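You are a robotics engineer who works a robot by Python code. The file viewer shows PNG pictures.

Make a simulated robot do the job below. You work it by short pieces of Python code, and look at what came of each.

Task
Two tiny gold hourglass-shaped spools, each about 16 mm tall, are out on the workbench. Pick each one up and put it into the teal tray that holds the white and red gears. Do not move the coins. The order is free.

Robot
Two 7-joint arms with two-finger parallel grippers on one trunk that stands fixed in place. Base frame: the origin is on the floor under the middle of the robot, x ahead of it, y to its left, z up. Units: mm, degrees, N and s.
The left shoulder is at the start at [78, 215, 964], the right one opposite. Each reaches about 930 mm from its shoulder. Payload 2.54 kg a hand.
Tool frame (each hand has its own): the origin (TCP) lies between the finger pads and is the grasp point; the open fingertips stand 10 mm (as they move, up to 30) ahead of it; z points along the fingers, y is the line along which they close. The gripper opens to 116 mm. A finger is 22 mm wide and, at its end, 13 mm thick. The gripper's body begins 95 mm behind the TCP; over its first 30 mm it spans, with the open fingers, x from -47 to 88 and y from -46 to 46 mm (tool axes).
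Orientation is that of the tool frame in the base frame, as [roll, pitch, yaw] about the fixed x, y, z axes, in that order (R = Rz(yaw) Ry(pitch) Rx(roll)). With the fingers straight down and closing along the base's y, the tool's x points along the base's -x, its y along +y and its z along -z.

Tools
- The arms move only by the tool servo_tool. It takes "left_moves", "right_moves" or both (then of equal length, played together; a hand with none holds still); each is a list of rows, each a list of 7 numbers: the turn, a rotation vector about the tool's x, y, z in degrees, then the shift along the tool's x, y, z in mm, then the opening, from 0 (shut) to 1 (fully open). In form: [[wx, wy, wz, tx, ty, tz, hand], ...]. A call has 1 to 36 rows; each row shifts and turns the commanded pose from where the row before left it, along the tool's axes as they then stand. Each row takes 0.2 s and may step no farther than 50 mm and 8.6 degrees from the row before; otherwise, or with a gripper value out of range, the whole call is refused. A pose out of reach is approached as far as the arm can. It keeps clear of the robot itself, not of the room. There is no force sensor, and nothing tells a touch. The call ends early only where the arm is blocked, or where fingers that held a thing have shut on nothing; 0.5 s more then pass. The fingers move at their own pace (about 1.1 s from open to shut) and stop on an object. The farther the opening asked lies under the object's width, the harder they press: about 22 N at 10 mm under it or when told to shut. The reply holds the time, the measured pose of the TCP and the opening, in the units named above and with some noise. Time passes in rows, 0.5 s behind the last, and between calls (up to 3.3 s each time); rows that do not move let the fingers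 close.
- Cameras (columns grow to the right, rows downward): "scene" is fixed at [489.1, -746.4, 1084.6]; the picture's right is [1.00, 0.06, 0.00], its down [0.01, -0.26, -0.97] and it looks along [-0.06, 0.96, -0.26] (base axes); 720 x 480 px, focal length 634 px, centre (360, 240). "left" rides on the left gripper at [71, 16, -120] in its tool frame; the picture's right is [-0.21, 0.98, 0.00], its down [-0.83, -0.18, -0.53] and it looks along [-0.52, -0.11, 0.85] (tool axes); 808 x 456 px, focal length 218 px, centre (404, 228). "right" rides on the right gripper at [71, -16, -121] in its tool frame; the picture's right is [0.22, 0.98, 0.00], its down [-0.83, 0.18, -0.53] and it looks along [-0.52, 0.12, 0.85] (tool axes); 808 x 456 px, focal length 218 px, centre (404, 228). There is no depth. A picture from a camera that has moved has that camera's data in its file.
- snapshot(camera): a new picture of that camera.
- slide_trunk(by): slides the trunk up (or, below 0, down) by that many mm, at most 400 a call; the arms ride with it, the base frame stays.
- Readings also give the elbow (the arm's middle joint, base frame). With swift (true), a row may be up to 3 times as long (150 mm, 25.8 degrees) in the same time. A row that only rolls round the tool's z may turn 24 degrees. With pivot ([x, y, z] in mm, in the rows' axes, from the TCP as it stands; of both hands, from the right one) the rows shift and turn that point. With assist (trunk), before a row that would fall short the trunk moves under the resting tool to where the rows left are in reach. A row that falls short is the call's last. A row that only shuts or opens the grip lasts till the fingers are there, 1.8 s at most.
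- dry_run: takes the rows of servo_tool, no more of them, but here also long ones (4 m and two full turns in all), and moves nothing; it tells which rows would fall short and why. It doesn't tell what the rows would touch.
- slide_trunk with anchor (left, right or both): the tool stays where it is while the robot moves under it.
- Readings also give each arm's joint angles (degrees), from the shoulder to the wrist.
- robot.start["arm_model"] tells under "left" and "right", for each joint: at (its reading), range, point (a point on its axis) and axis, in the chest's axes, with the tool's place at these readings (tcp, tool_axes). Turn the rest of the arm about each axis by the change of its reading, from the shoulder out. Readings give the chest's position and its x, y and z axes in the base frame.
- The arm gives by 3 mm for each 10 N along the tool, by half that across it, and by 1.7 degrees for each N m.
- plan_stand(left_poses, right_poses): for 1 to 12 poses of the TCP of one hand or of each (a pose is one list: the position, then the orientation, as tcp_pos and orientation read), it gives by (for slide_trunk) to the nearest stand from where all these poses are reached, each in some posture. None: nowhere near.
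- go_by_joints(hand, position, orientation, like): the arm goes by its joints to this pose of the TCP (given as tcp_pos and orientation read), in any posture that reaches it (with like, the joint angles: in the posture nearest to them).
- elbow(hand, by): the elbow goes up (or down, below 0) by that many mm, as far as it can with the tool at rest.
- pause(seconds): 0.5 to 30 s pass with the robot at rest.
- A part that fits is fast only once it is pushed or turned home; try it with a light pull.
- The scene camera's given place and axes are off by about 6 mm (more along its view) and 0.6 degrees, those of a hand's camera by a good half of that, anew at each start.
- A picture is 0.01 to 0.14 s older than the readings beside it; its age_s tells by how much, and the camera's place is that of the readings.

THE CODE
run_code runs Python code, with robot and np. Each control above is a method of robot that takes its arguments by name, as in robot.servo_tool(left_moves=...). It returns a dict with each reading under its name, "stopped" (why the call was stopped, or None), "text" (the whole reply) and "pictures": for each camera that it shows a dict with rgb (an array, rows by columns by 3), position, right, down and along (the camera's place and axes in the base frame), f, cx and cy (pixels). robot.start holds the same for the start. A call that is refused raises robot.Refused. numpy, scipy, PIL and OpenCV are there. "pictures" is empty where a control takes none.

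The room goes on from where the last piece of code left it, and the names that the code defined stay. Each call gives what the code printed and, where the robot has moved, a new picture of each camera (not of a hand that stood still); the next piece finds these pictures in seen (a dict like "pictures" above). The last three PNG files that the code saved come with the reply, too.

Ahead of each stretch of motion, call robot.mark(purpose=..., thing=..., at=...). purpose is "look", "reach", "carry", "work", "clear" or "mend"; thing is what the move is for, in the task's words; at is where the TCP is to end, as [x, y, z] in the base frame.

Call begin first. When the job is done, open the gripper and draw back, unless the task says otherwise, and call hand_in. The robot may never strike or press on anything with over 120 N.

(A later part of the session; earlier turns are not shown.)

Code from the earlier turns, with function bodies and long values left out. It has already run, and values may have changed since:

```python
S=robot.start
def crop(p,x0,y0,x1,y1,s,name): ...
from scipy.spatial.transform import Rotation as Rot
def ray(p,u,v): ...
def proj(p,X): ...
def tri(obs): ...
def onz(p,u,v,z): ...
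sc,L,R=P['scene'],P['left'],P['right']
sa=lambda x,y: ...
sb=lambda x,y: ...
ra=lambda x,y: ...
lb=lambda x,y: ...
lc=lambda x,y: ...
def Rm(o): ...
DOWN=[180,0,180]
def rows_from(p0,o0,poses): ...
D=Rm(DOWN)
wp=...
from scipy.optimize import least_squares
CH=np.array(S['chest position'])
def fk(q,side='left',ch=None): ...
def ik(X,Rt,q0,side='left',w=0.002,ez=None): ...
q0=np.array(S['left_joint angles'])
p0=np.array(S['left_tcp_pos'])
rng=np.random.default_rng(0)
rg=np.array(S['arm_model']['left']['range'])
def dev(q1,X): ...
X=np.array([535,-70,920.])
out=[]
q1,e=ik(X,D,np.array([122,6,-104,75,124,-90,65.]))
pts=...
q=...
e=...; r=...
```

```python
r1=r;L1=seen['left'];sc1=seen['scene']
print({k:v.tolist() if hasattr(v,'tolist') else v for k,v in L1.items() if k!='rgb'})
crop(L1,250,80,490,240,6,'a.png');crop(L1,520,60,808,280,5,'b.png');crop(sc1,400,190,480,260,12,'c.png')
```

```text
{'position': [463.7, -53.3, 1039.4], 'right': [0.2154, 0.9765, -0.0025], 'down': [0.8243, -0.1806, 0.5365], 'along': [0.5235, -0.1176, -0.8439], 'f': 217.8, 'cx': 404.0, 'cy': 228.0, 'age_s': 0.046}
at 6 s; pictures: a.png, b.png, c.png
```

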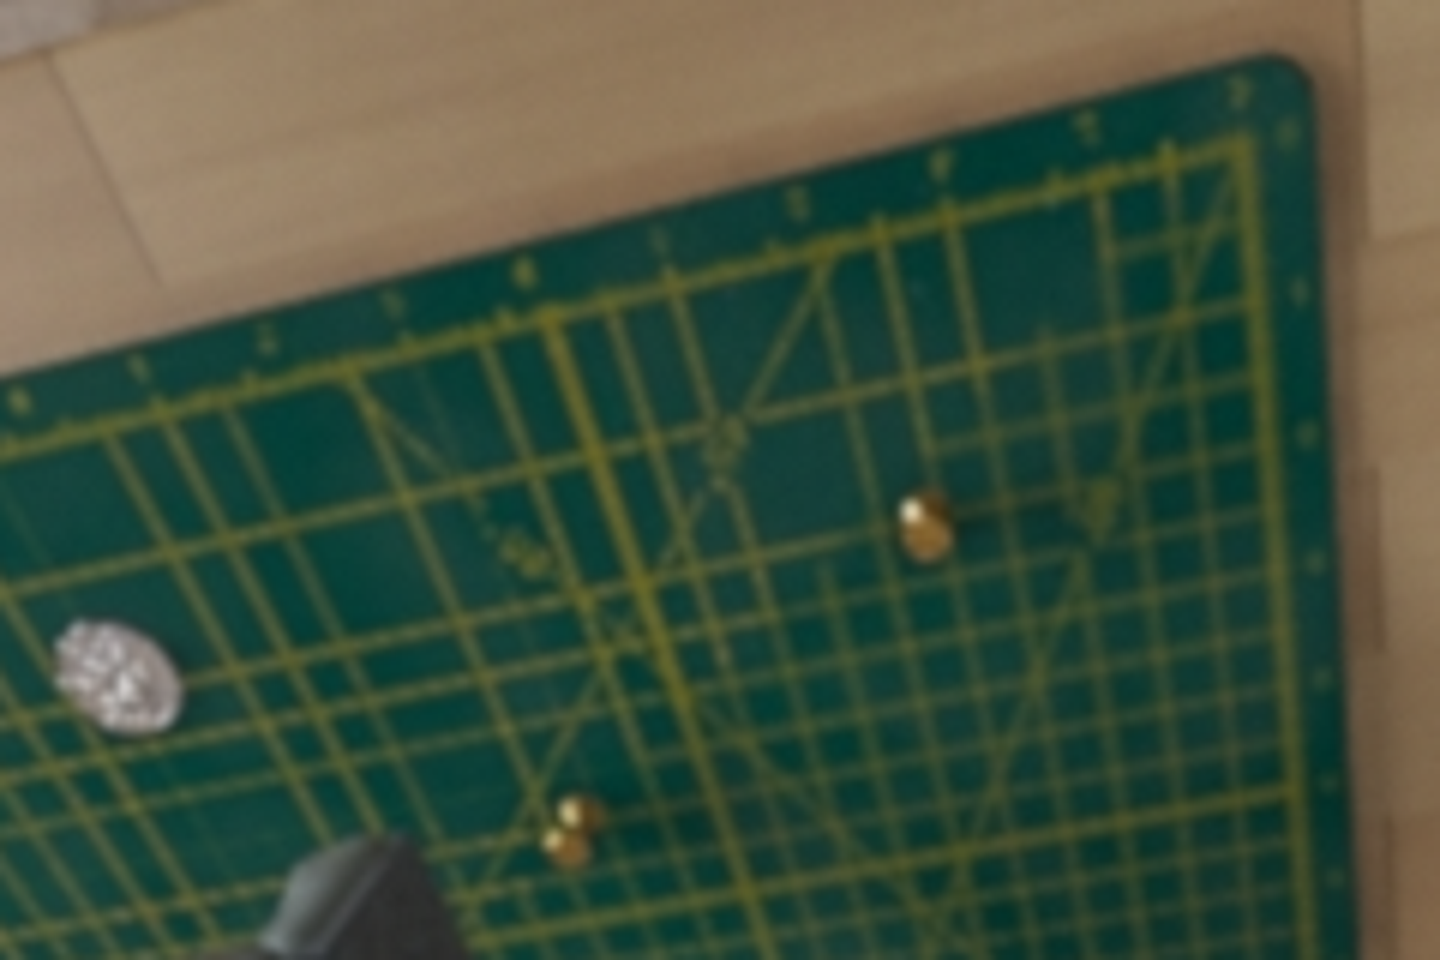

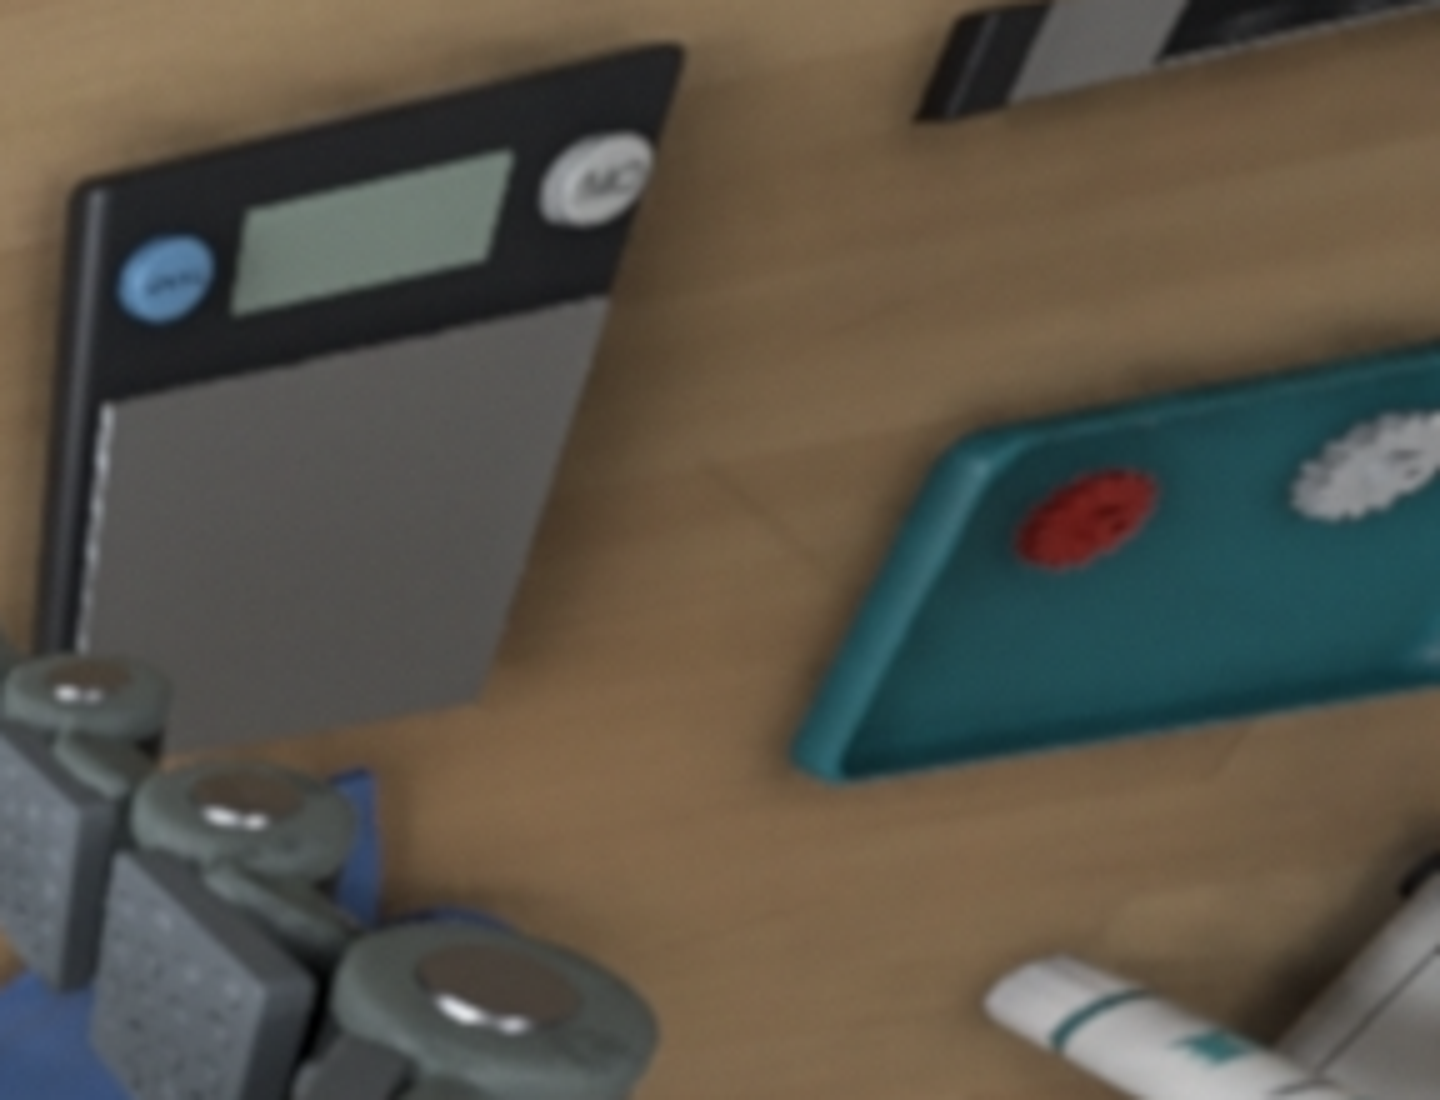

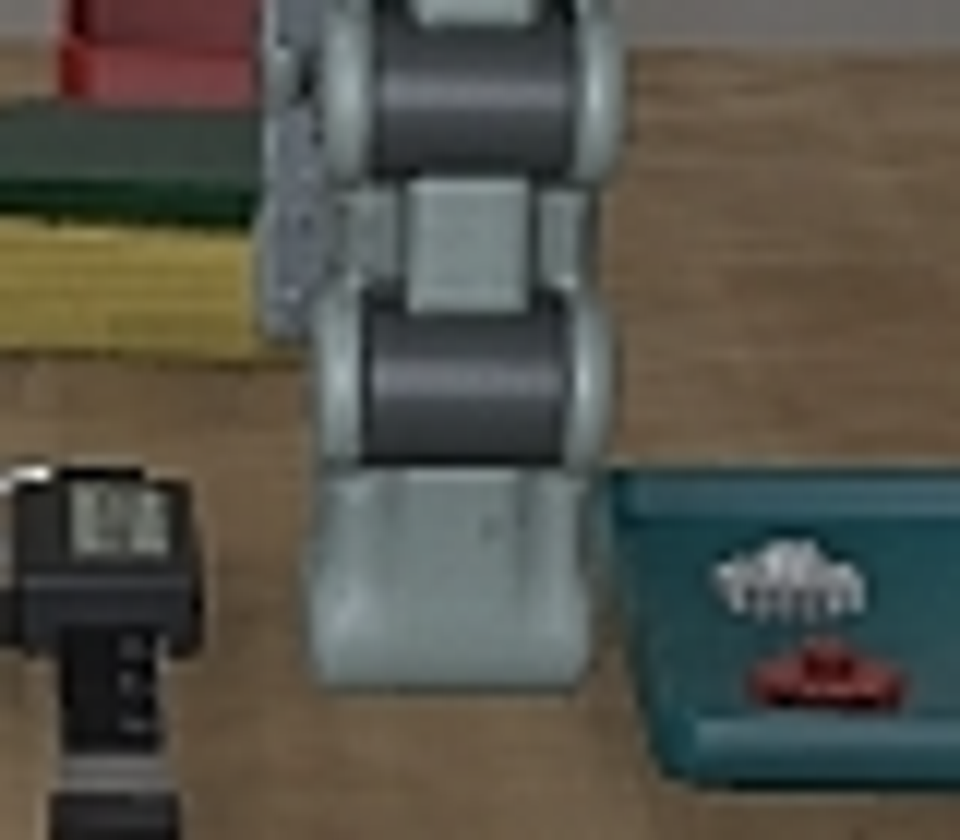

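```python
for p,n in((sc,'s'),(sc1,'s'),(L,'l'),(L1,'l'),(R,'r')):p['id']=n
l1a=lambda x,y:(L1,250+x/6,80+y/6)
l1b=lambda x,y:(L1,520+x/5,60+y/5)
pts['coin'].append(l1a(118,679));pts['A top'].append(l1a(928,538));pts['A base'].append(l1a(925,514))
pts['B top'].append(l1a(567,847));pts['B base'].append(l1a(581,815))
pts['matcorner'].append(l1a(1241,147));pts['gridx'].append(l1a(551,319));pts['blue'].append(l1b(170,280))
pts['red'].append(l1b(1090,520));pts['white'].append(l1b(1380,465));pts['tray near1'].append(l1b(985,440));pts['tray near2'].append(l1b(835,778))
pts['g2']=[sa(792,124),ra(763,511),l1a(1295,790)]
pts['g3']=[sa(897,440),ra(436,460),l1a(750,893)]
pts['plate1']=[sb(296,620),lc(637,356),l1b(110,405)]
pts['plate2']=[sb(283,498),lc(813,320),l1b(611,296)]
pts['plate3']=[sb(641,503),lc(852,461),l1b(479,701)]
flat={'coin':1.5,'matcorner':0,'gridx':0,'g2':0,'g3':0}
def corr(p,c):
    B=np.array([p['right'],p['down'],p['along']]).T
    B2=B@Rot.from_rotvec(np.radians(c[3:])).as_matrix()
    return dict(position=np.array(p['position'])+B@c[:3],right=B2[:,0],down=B2[:,1],along=B2[:,2],f=p['f'],cx=p['cx'],cy=p['cy'])
known=[]
def BA(extra=None,x_extra=[]):
    names=list(pts);x0=np.concatenate([np.zeros(18),[787],*[tri(pts[n])[0] for n in names],x_extra])
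    sig=np.array([4,4,8,.4,.4,.4]+[2.5,2.5,3,.25,.25,.25]*2)
    def f(x):
        C={'s':x[:6],'l':x[6:12],'r':x[12:18]};e=[x[:18]/sig]
        for i,n in enumerate(names):
            Xp=x[19+3*i:22+3*i];s=0.35 if n in flat or n.startswith('plate') else 0.7
            for p,u,v in pts[n]:e.append((proj(corr(p,C[p['id']]),Xp)-[u,v])/s)
            if n in flat:e.append([(Xp[2]-x[18]-flat[n])/0.2])
        if extra:e+=extra(C,x[19+3*len(names):])
        return np.concatenate(e)
    s=least_squares(f,x0,loss='soft_l1');x=s.x
    sd=np.sqrt(np.diag(np.linalg.inv(s.jac.T@s.jac)))
    C={'s':x[:6],'l':x[6:12],'r':x[12:18]}
    print('rms',np.sqrt(np.mean(s.fun**2)),{k:np.round(v,2).tolist() for k,v in C.items()},'mat',x[18],sd[18])
    W={n:x[19+3*i:22+3*i] for i,n in enumerate(names)}
    for i,n in enumerate(names):print(n,W[n],sd[19+3*i:22+3*i])
    print('extra',x[19+3*len(names):],sd[19+3*len(names):])
    return C,W
C,W=BA()
cs=corr(sc1,C['s'])
for dy in(-71,-58,58):
    for dx in(-11,11):print(dx,dy,(proj(cs,[535+dx,-70+dy,910])-[400,190])*12)
```

```text
Traceback (most recent call last):
  File "code9", line 5, in <module>
    pts['coin'].append(l1a(118,679));pts['A top'].append(l1a(928,538));pts['A base'].append(l1a(925,514))
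    ~~~^^^^^^^^
IndexError: only integers, slices (`:`), ellipsis (`...`), numpy.newaxis (`None`) and integer or boolean arrays are valid indices
at 6 s; pictures: none, as the robot has not moved
```

```python
OB={'coin':[sa(417,818),ra(126,222),lb(168,553),l1a(118,679)],
'A base':[sa(372,262),ra(628,320),lb(789,436),l1a(925,514)],
'A top':[sa(375,179),ra(634,342),lb(768,466),l1a(928,538)],
'B base':[sa(749,528),ra(353,385),lb(576,655),l1a(581,815)],
'B top':[sa(754,434),ra(353,410),lb(547,688),l1a(567,847)],
'matcorner':[sa(78,107),ra(856,233),lb(952,196),l1a(1241,147)],
'gridx':[sa(68,422),ra(487,168),lb(468,300),l1a(551,319)],
'blue':[sb(197,600),ra(1081,375),lc(636,317),l1b(170,280)],
'red':[sb(534,397),lc(1083,392),l1b(1090,520)],
'white':[sb(515,348),lc(1187,374),l1b(1380,465)],
'tray near1':[sb(452,422),lc(1019,366),l1b(985,440)],
'tray near2':[sb(772,420),lc(1037,491),l1b(835,778)],
'tray far2':[sb(700,297),lc(1280,452)],
'g2':[sa(792,124),ra(763,511),l1a(1295,790)],
'g3':[sa(897,440),ra(436,460),l1a(750,893)],
'plate1':[sb(296,620),lc(637,356),l1b(110,405)],
'plate2':[sb(283,498),lc(813,320),l1b(611,296)],
'plate3':[sb(641,503),lc(852,461),l1b(479,701)]}
flat={'coin':1.5,'matcorner':0,'gridx':0,'g2':0,'g3':0}
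def corr(p,c):
    B=np.array([p['right'],p['down'],p['along']]).T
    B2=B@Rot.from_rotvec(np.radians(c[3:])).as_matrix()
    return dict(position=np.array(p['position'])+B@c[:3],right=B2[:,0],down=B2[:,1],along=B2[:,2],f=p['f'],cx=p['cx'],cy=p['cy'])
def BA(extra=None,x_extra=[]):
    names=list(OB);x0=np.concatenate([np.zeros(18),[787],*[tri(OB[n])[0] for n in names],x_extra])
    sig=np.array([4,4,8,.4,.4,.4]+[2.5,2.5,3,.25,.25,.25]*2)
    def f(x):
        C={'s':x[:6],'l':x[6:12],'r':x[12:18]};e=[x[:18]/sig]
        for i,n in enumerate(names):
            Xp=x[19+3*i:22+3*i];s=0.35 if n in flat or n.startswith('plate') else 0.7
            for p,u,v in OB[n]:e.append((proj(corr(p,C[p['id']]),Xp)-[u,v])/s)
            if n in flat:e.append([(Xp[2]-x[18]-flat[n])/0.2])
        if extra:e+=extra(C,x[19+3*len(names):])
        return np.concatenate(e)
    s=least_squares(f,x0,loss='soft_l1');x=s.x
    sd=np.sqrt(np.diag(np.linalg.inv(s.jac.T@s.jac)))
    C={'s':x[:6],'l':x[6:12],'r':x[12:18]}
    print('rms',np.sqrt(np.mean(s.fun**2)),{k:np.round(v,2).tolist() for k,v in C.items()},'mat',x[18],sd[18])
    W={n:x[19+3*i:22+3*i] for i,n in enumerate(names)}
    for i,n in enumerate(names):print(n,W[n],sd[19+3*i:22+3*i])
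    print('extra',x[19+3*len(names):],sd[19+3*len(names):])
    return C,W
C,W=BA()
cs=corr(sc1,C['s'])
for dy in(-71,-58,58):
    for dx in(-11,11):print(dx,dy,(proj(cs,[535+dx,-70+dy,910])-[400,190])*12)
```

```text
rms 0.5039558302428002 {'s': [5.76, -1.5, -2.96, -0.49, -0.29, -0.02], 'l': [-0.63, -1.15, 0.06, -0.16, -0.2, -0.01], 'r': [0.55, -0.18, -0.19, -0.01, 0.06, 0.06]} mat 783.9547709766515 2.255738280910292
coin [ 533.8 -243.9  785.5] [2.2 2.1 2.3]
A base [536.4 -71.8 785.2] [2.3 2.2 2.4]
A top [536.6 -70.8 799.3] [2.3 2.2 2.3]
B base [ 586.  -161.2  784.7] [2.3 2.2 2.4]
B top [ 585.9 -160.5  799.2] [2.3 2.2 2.4]
matcorner [487.2  -5.5 784. ] [2.3 2.1 2.3]
gridx [ 487.6 -130.   783.9] [2.2 2.1 2.3]
blue [515.6  82.1 801.4] [2.3 2.3 2.4]
red [615.1 299.9 788.9] [2.6 2.6 2.5]
white [615.2 355.6 788.5] [2.6 2.7 2.5]
tray near1 [589.7 266.3 790.1] [2.6 3.1 2.8]
tray near2 [675.4 269.6 792.5] [2.8 3.  2.7]
tray far2 [676.3 405.2 792.2] [2.9 2.8 2.8]
g2 [613.8  -5.  783.9] [2.4 2.2 2.3]
g3 [ 612.7 -129.7  784. ] [2.4 2.1 2.3]
plate1 [537.8  74.4 799.6] [2.3 2.2 2.2]
plate2 [538.  168.4 799. ] [2.4 2.3 2.3]
plate3 [627.4 168.5 799.3] [2.4 2.3 2.3]
extra [] []
-11 -71 [332.6 716.4]
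11 -71 [600.3 720.8]
-11 -58 [326.4 673.2]
11 -58 [588.9 677.5]
-11 58 [280.5 351.4]
11 58 [504.  354.5]
at 6 s; pictures: none, as the robot has not moved
```

```python
cur=r1
def ease(n):
    s=np.arange(1,n+1)/n;return 3*s**2-2*s**3
def run(poses):
    global cur
    rows=rows_from(cur['left_tcp_pos'],cur['left_orientation'],poses)
    cur=robot.servo_tool(left_moves=rows)
    print(cur['stopped'],{k:cur[k] for k in('t','left_tcp_pos','left_orientation','left_grip_width','left_joint angles','left_elbow','chest position')})
    return cur
def line(to,n,g):
    a=np.array(cur['left_tcp_pos']);return [(a+(np.array(to)-a)*s,D,g) for s in ease(n)]
G=28/116
robot.mark(purpose="reach",thing="first gold spool",at=[536,-71,816])
run(line([536.5,-71.3,842],6,G));
```

```text
None {'t': 7.4, 'left_tcp_pos': [536.6, -70.6, 842.3], 'left_orientation': [180.0, -0.4, 180.0], 'left_grip_width': 27.4, 'left_joint angles': [116.1, 6.5, -106.6, 80.1, 118.5, -82.7, 67.8], 'left_elbow': [396.8, 235.7, 1113.3], 'chest position': [47.8, 0.5, 963.2]}
at 7 s; pictures: scene, left
```

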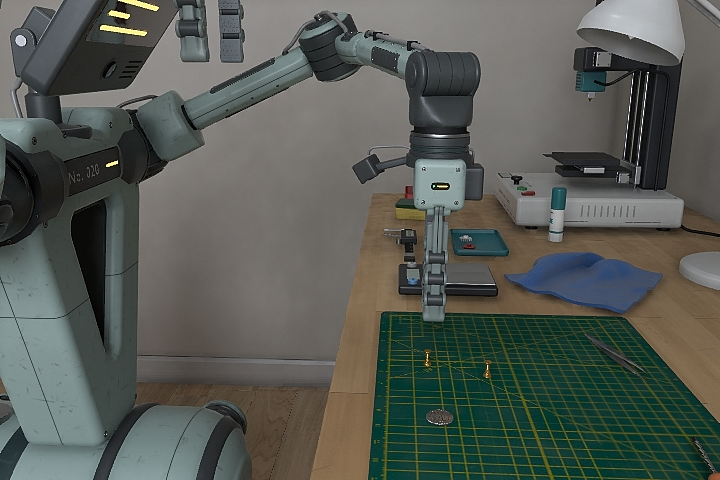

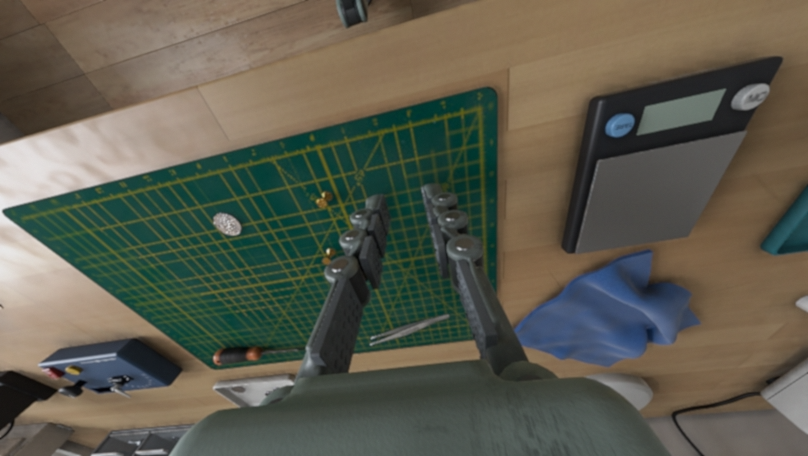

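```python
r2=cur;L2=seen['left'];sc2=seen['scene'];L2['id']='l';sc2['id']='s'
s=robot.snapshot(camera='left');L2b=s['pictures']['left'];L2b['id']='l';print(s['text'])
s=robot.snapshot(camera='scene');sc2b=s['pictures']['scene'];sc2b['id']='s'
for p in(L2,L2b):print({k:v.tolist() if hasattr(v,'tolist') else v for k,v in p.items() if k!='rgb'})
crop(L2b,200,80,510,290,5,'a.png');crop(sc2b,380,300,540,440,7,'b.png');crop(L2b,300,165,470,275,9,'c.png')
```

```text
taken
{'position': [466.7, -57.2, 961.9], 'right': [0.2149, 0.9766, -0.0013], 'down': [0.8298, -0.1818, 0.5276], 'along': [0.5151, -0.1145, -0.8495], 'f': 217.8, 'cx': 404.0, 'cy': 228.0, 'age_s': 0.04, 'id': 'l'}
{'position': [466.7, -57.2, 962.0], 'right': [0.2149, 0.9766, -0.0014], 'down': [0.8298, -0.1818, 0.5276], 'along': [0.5151, -0.1145, -0.8495], 'f': 217.8, 'cx': 404.0, 'cy': 228.0, 'age_s': 0.04, 'id': 'l'}
at 8 s; pictures: a.png, b.png, c.png
```

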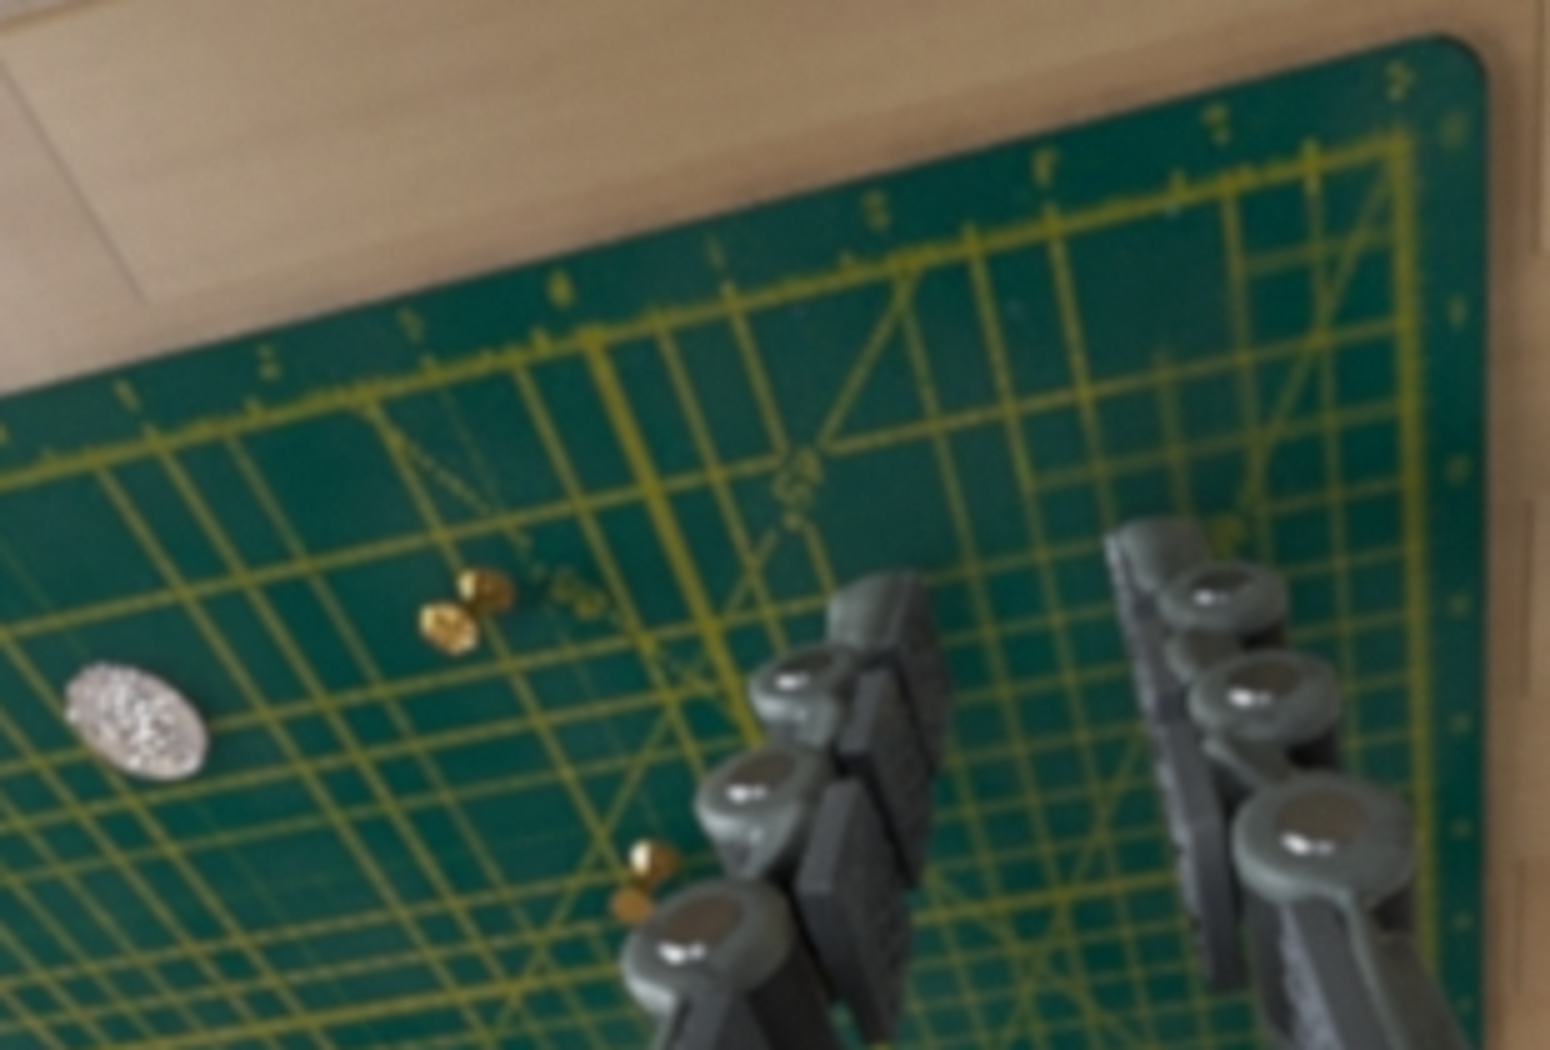

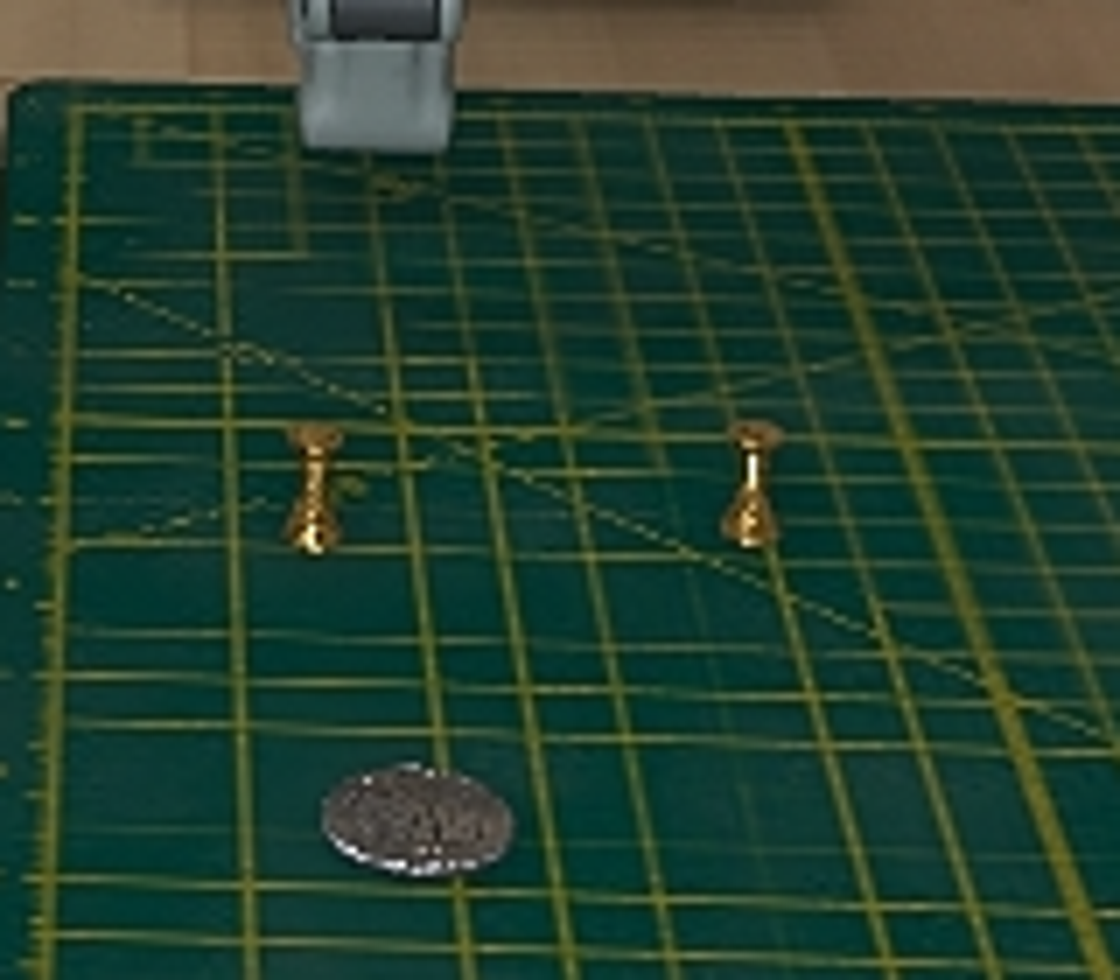

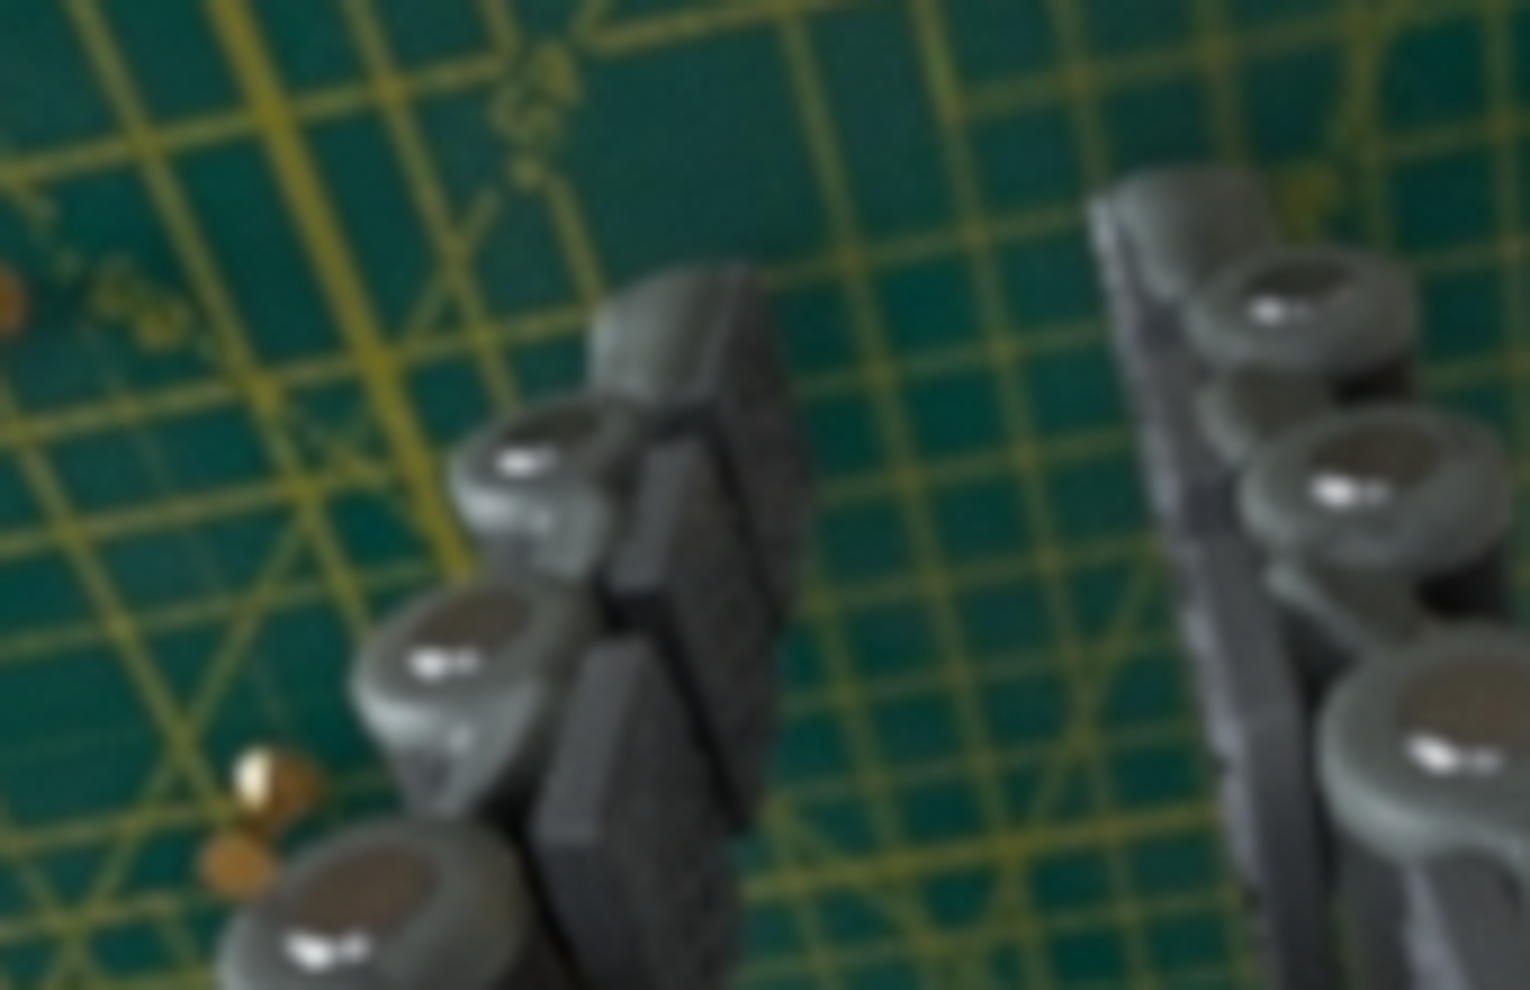

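```python
import cv2
def gold(p,box):
    x0,y0,x1,y1=box;a=np.asarray(p['rgb']).astype(int)[y0:y1,x0:x1]
    m=((a[...,0]-a[...,1]>8)&(a[...,0]-a[...,2]>35)).astype(np.uint8)
    m=cv2.dilate(m,np.ones((3,3)))
    n,l,st,c=cv2.connectedComponentsWithStats(m)
    return [(np.round(c[i]+[x0,y0],1).tolist(),int(st[i,4])) for i in range(1,n) if st[i,4]>40]
print(gold(sc2,(385,322,600,470)),gold(sc2b,(385,322,600,470)))
for i in range(6):
    s=robot.snapshot(camera='scene');sc2c=s['pictures']['scene'];sc2c['id']='s'
    print(s.get('t'),gold(sc2c,(385,322,600,470)))
s=robot.snapshot(camera='left');L2c=s['pictures']['left'];L2c['id']='l'
crop(L2c,200,80,510,290,5,'a.png');crop(sc2c,380,300,540,440,7,'b.png')
```

```text
[([427.0, 357.7], 107), ([487.0, 369.2], 119)] [([424.5, 369.0], 130), ([487.1, 369.1], 120)]
None [([424.5, 369.0], 130), ([487.1, 369.1], 120)]
None [([424.5, 369.0], 130), ([487.1, 369.1], 120)]
None [([424.5, 369.0], 129), ([487.0, 369.2], 119)]
None [([424.5, 369.0], 130), ([487.0, 369.2], 119)]
None [([424.5, 369.0], 129), ([487.0, 369.2], 120)]
None [([424.5, 369.0], 129), ([487.1, 369.1], 120)]
at 8 s; pictures: a.png, b.png
```

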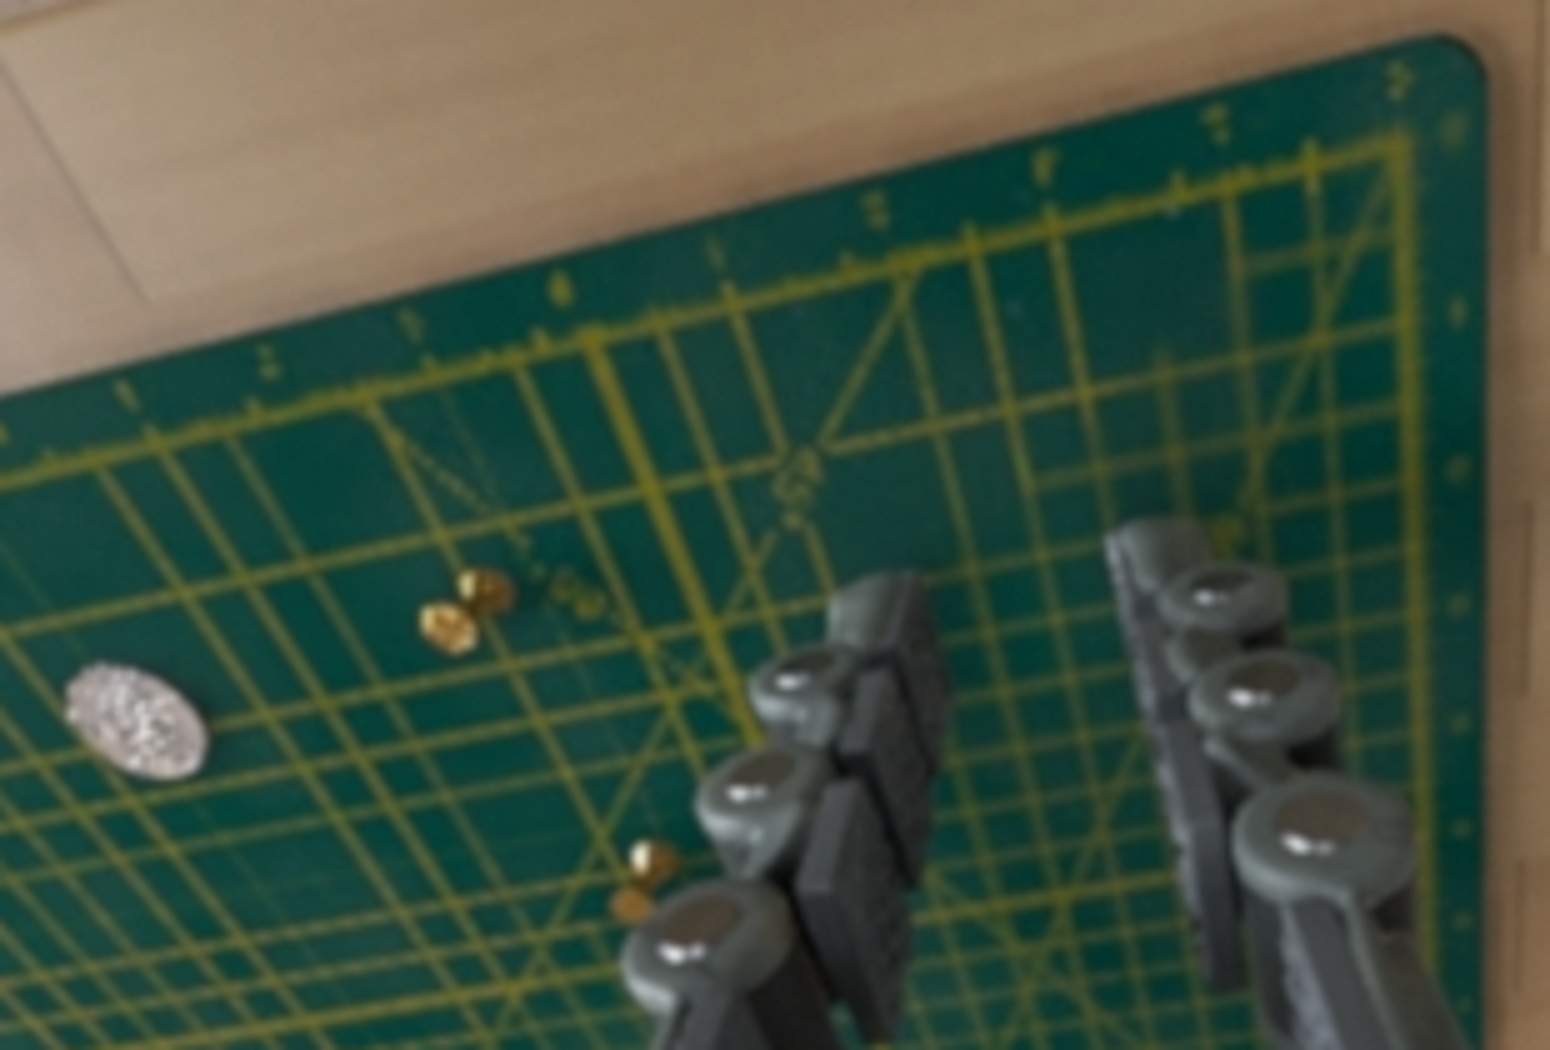

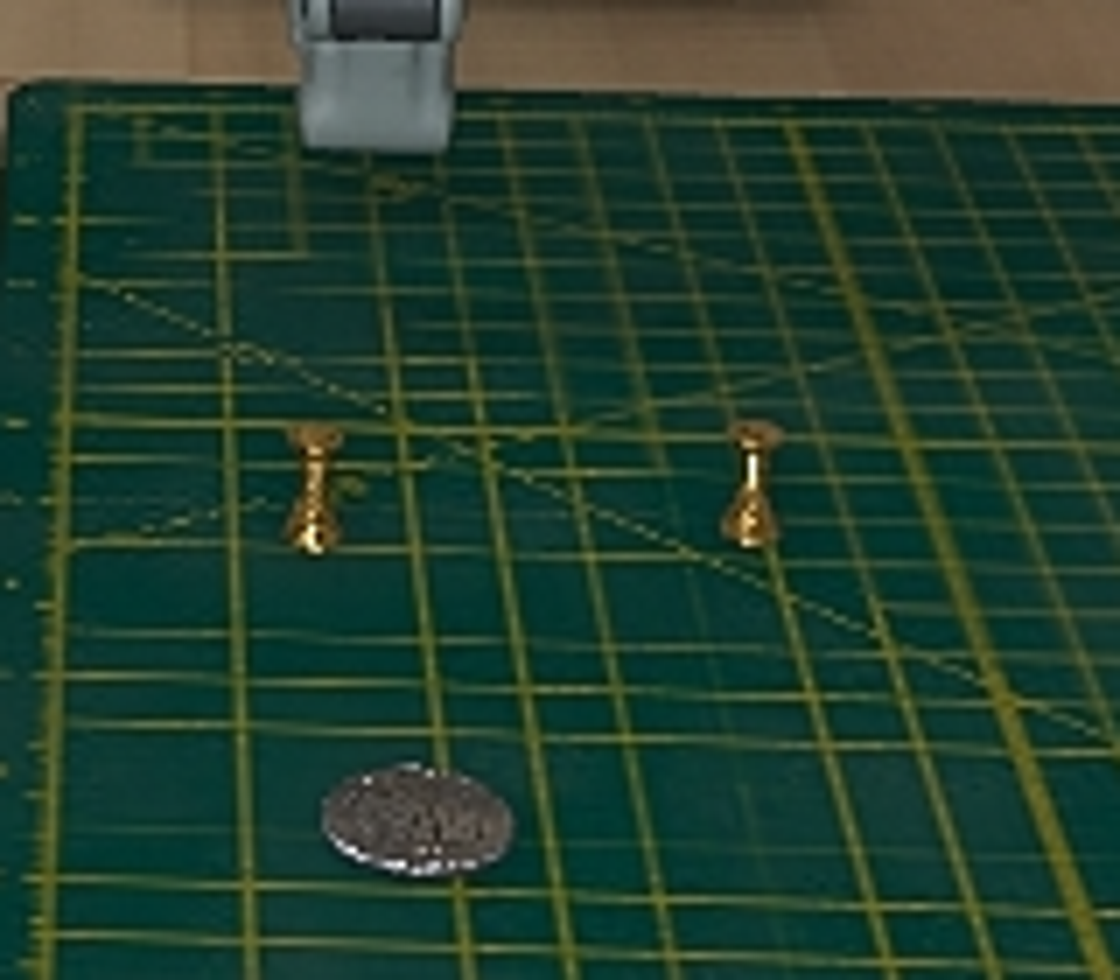

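```python
l2a=lambda x,y:(L2c,200+x/5,80+y/5)
OB['coin'].append(l2a(136,721));OB['B top'].append(l2a(632,903));OB['B base'].append(l2a(655,861))
OB['matcorner'].append(l2a(1400,146));OB['gridx'].append(l2a(593,341))
OB['A2 top']=[sa(316,435),l2a(449,628)];OB['A2 base']=[sa(313,533),l2a(487,592)]
def tp(r,loc): return np.array(r['left_tcp_pos'])+Rm(r['left_orientation']).apply(loc)
def extra(C,x):
    d,e=x;cl=corr(L2c,C['l']);cs=corr(sc,C['s']);E=[]
    for loc,uv in(([10,-13.7,d-.5],(750,262)),([-10,-13.7,d-.5],(815,500)),([10,13.7,d-.5],(1090,205))):
        E.append((proj(cl,tp(r2,loc))-[300+uv[0]/9,165+uv[1]/9])/[0.6,1.5])
    E.append((proj(cs,tp(r1,[0,-58-e,10]))-[400+451/12,190+688/12])/0.5)
    E.append((proj(cs,tp(r1,[11,58,10]))-[400+262/12,190+340/12])/0.5)
    E.append((proj(cs,tp(r2,[0,-13.7-e,d]))-[380+376/7,300+153/7])/0.5)
    E.append((proj(cs,tp(S,[0,-58-e,10]))-[160+965/5,380/5])/0.7)
    E.append((proj(cs,np.array(S['right_tcp_pos'])+[0,58,-10])-[160+358/5,314/5])/0.7)
    return E
C,W=BA(extra,[28,6])
```

```text
rms 0.7463910548216532 {'s': [6.13, -1.11, -3.88, -0.58, -0.23, -0.1], 'l': [2.24, -1.22, 2.48, -0.16, -0.34, -0.06], 'r': [0.66, -0.03, 0.94, -0.03, 0.15, 0.05]} mat 781.6996915458774 0.9243056299758817
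coin [ 535.1 -243.   783.3] [0.5 0.7 1. ]
A base [538.1 -70.3 782.8] [0.7 1.  1.2]
A top [538.2 -69.2 797.1] [0.7 0.8 1.1]
B base [ 587.7 -160.1  782.5] [0.7 0.7 1.1]
B top [ 587.3 -159.6  797. ] [0.8 0.8 1.1]
matcorner [489.   -4.7 781.7] [0.6 0.7 0.9]
gridx [ 489.1 -129.3  781.6] [0.5 0.6 0.9]
blue [517.3  83.7 799.2] [0.8 0.9 1.3]
red [616.9 301.3 786.3] [1.2 1.6 1.5]
white [617.  357.  785.7] [1.3 1.8 1.5]
tray near1 [591.4 267.7 787.6] [1.3 2.3 2. ]
tray near2 [677.  270.9 790.1] [1.7 2.  1.7]
tray far2 [678.2 406.6 789.8] [1.8 1.9 1.9]
g2 [615.6  -3.3 781.6] [0.7 0.6 0.9]
g3 [ 614.7 -128.2  781.7] [0.9 0.6 0.9]
plate1 [539.4  76.1 797.4] [0.6 0.7 1. ]
plate2 [539.7 170.  796.7] [0.8 0.8 1. ]
plate3 [629.1 170.  797. ] [0.9 0.8 1. ]
A2 top [ 524.5 -165.3  798. ] [0.7 0.8 1.1]
A2 base [ 524.7 -165.7  782.7] [0.7 0.8 1.1]
extra [30.3  9.8] [1.  2.8]
at 8 s; pictures: none, as the robot has not moved
```

```python
def sm(t,a,b):
    s=np.clip((t-a)/(b-a),0,1);return 3*s**2-2*s**3
a=np.array(cur['left_tcp_pos']);b=np.array([524.6,-165.6,814.3])
poses=[(np.array([*(a+(b-a)*sm(i,0,6))[:2],a[2]+(b[2]-a[2])*sm(i,4.5,10)]),D,G) for i in range(1,11)]
d=robot.dry_run(left_moves=rows_from(cur['left_tcp_pos'],cur['left_orientation'],poses));print(d['text'])
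if 'fall short' not in d['text'] or 'no row' in d['text'].lower():
    robot.mark(purpose="reach",thing="first gold spool",at=b.tolist())
    run(poses)
    L3=robot.snapshot(camera='left')['pictures']['left'];sc3=robot.snapshot(camera='scene')['pictures']['scene']
    crop(L3,350,160,470,250,12,'a.png');crop(sc3,380,300,540,440,7,'b.png')
```

```text
every row is in reach
None {'t': 9.8, 'left_tcp_pos': [523.8, -166.0, 814.4], 'left_orientation': [-180.0, 0.1, -180.0], 'left_grip_width': 27.4, 'left_joint angles': [112.3, -7.9, -105.7, 68.4, 117.7, -81.9, 71.1], 'left_elbow': [397.9, 149.3, 1088.1], 'chest position': [47.9, 0.5, 962.9]}
at 10 s; pictures: scene, left, a.png, b.png
```

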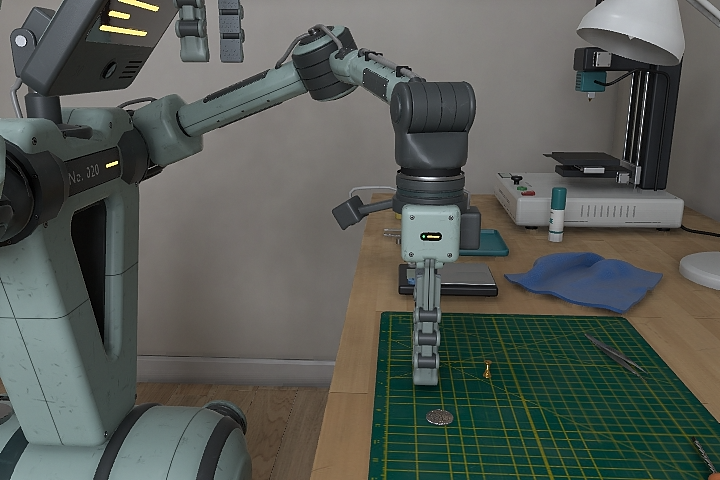

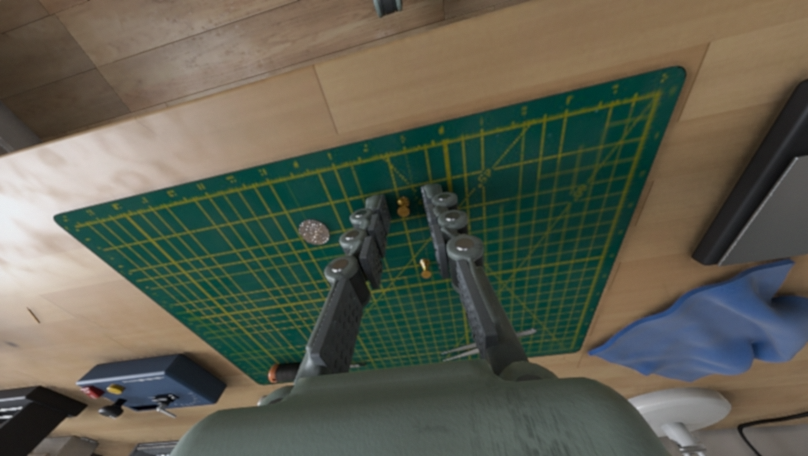

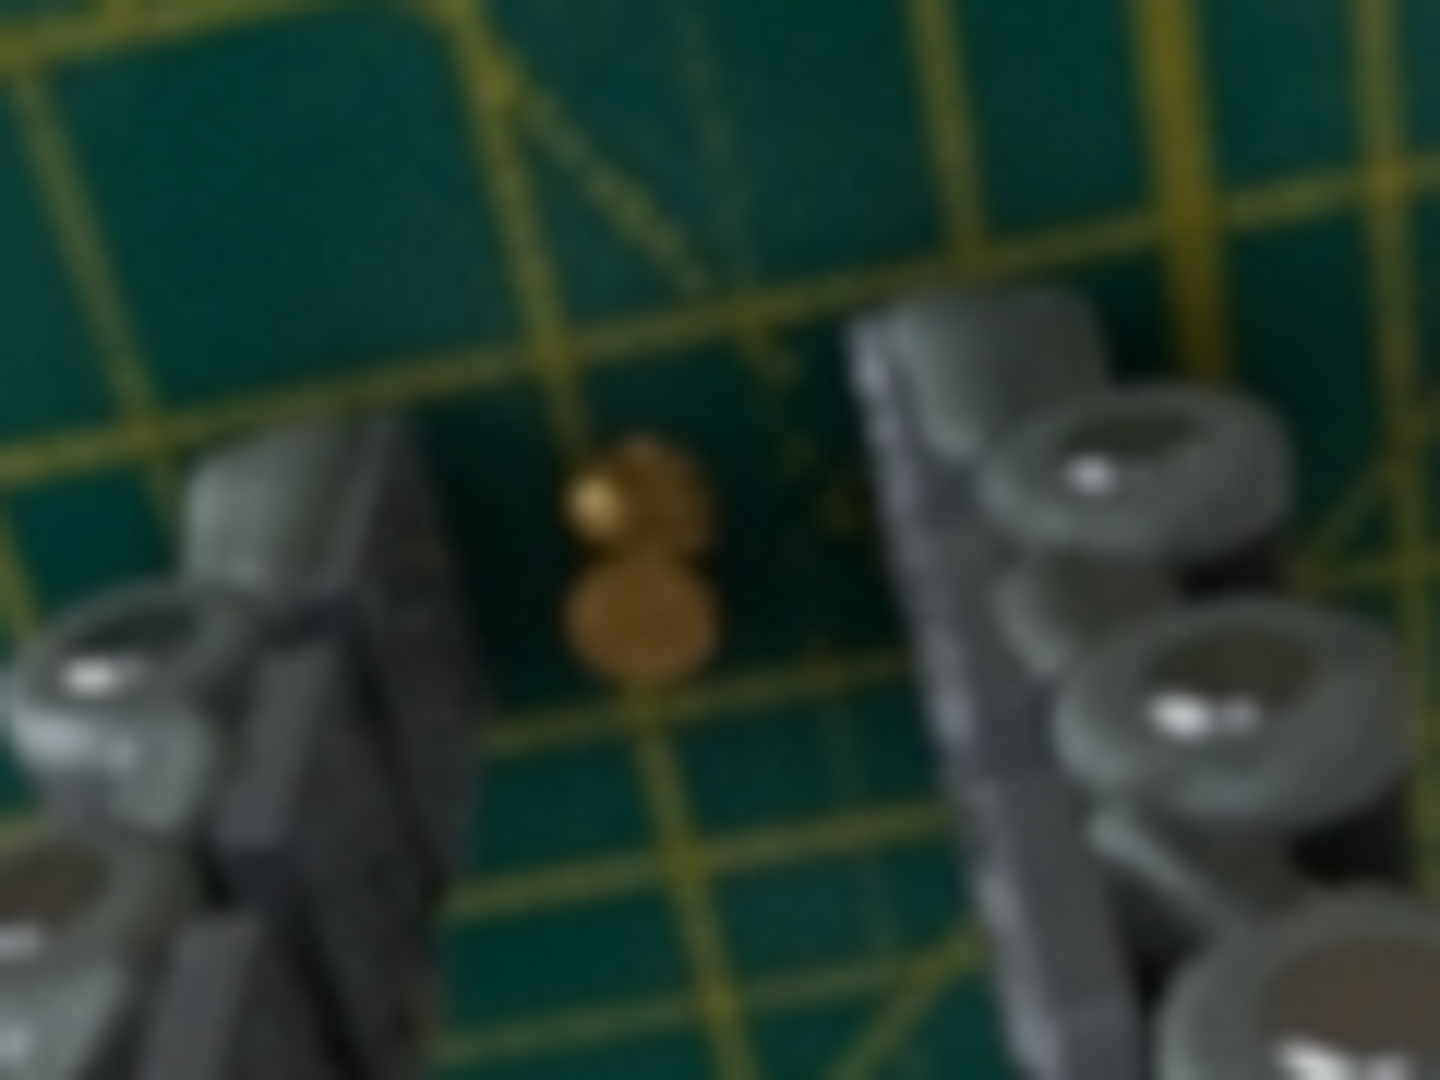

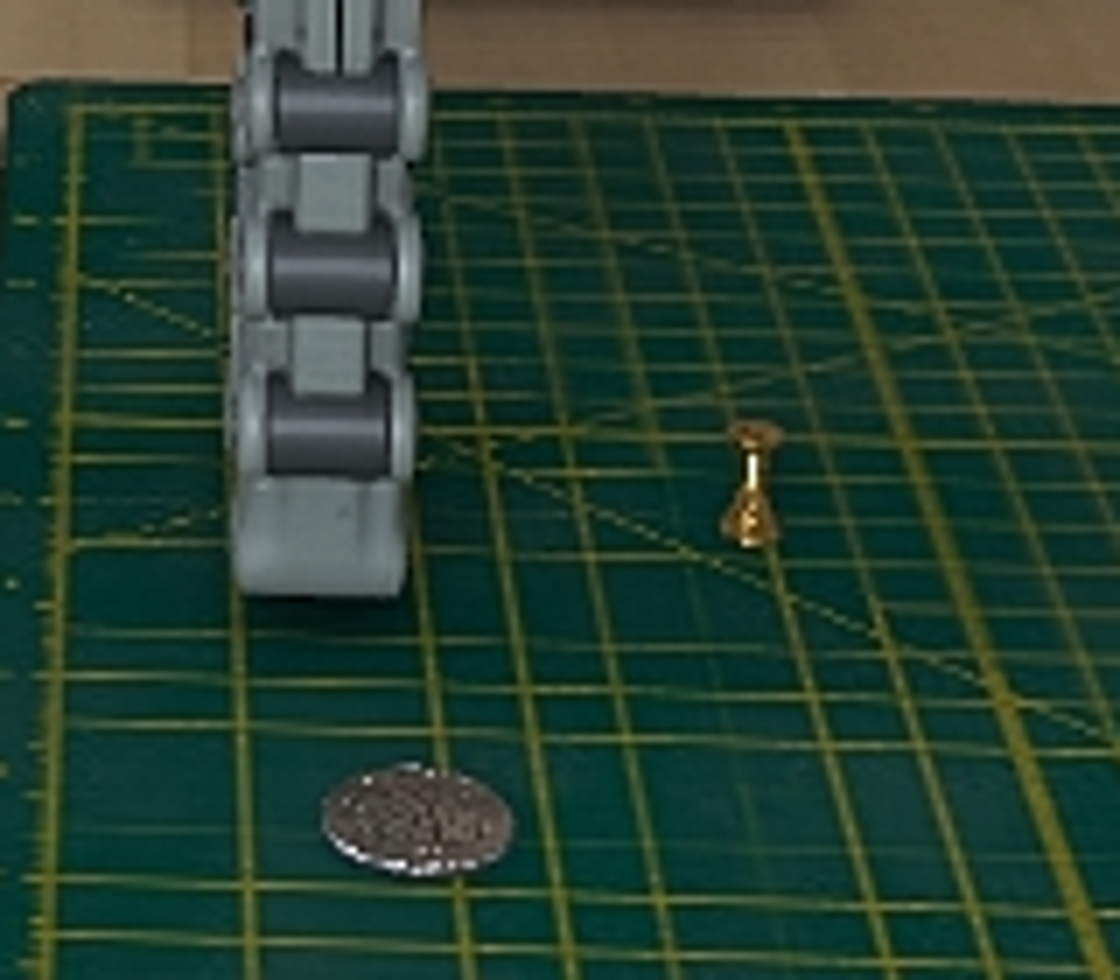

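```python
r3=cur;L3['id']='l';cl=corr(L3,C['l'])
print(L3['position'],onz(cl,350+642/12,160+622/12,797.7),onz(cl,350+640/12,160+502/12,782.5))
for uv in((408,412),(495,715),(847,322)):print(onz(cl,350+uv[0]/12,160+uv[1]/12,784.6))
for uv in((562,622),(722,622)):print(onz(cl,350+uv[0]/12,160+uv[1]/12,797.7))
print(onz(corr(sc,C['s']),380+320/7,300+596/7,784.4))
for n in('coin','B top','B base','matcorner','gridx'):print(n,(proj(cl,W[n])-[290,70])*4)
crop(L3,290,70,700,300,4,'a.png')
```

```text
[ 452.7 -151.3  934.6] [ 523.5 -165.9  797.7] [ 523.1 -166.   782.5]
[ 513.2 -178.2  784.6]
[ 535.  -178.4  784.6]
[ 513.3 -151.1  784.6]
[ 522.5 -170.4  797.7]
[ 524.5 -161.3  797.7]
[ 524.9 -187.5  784.4]
coin [101.3 654. ]
B top [548.7 819.4]
B base [541.6 775.1]
matcorner [1475.7  103.6]
gridx [625.9 297.7]
at 10 s; pictures: a.png
```

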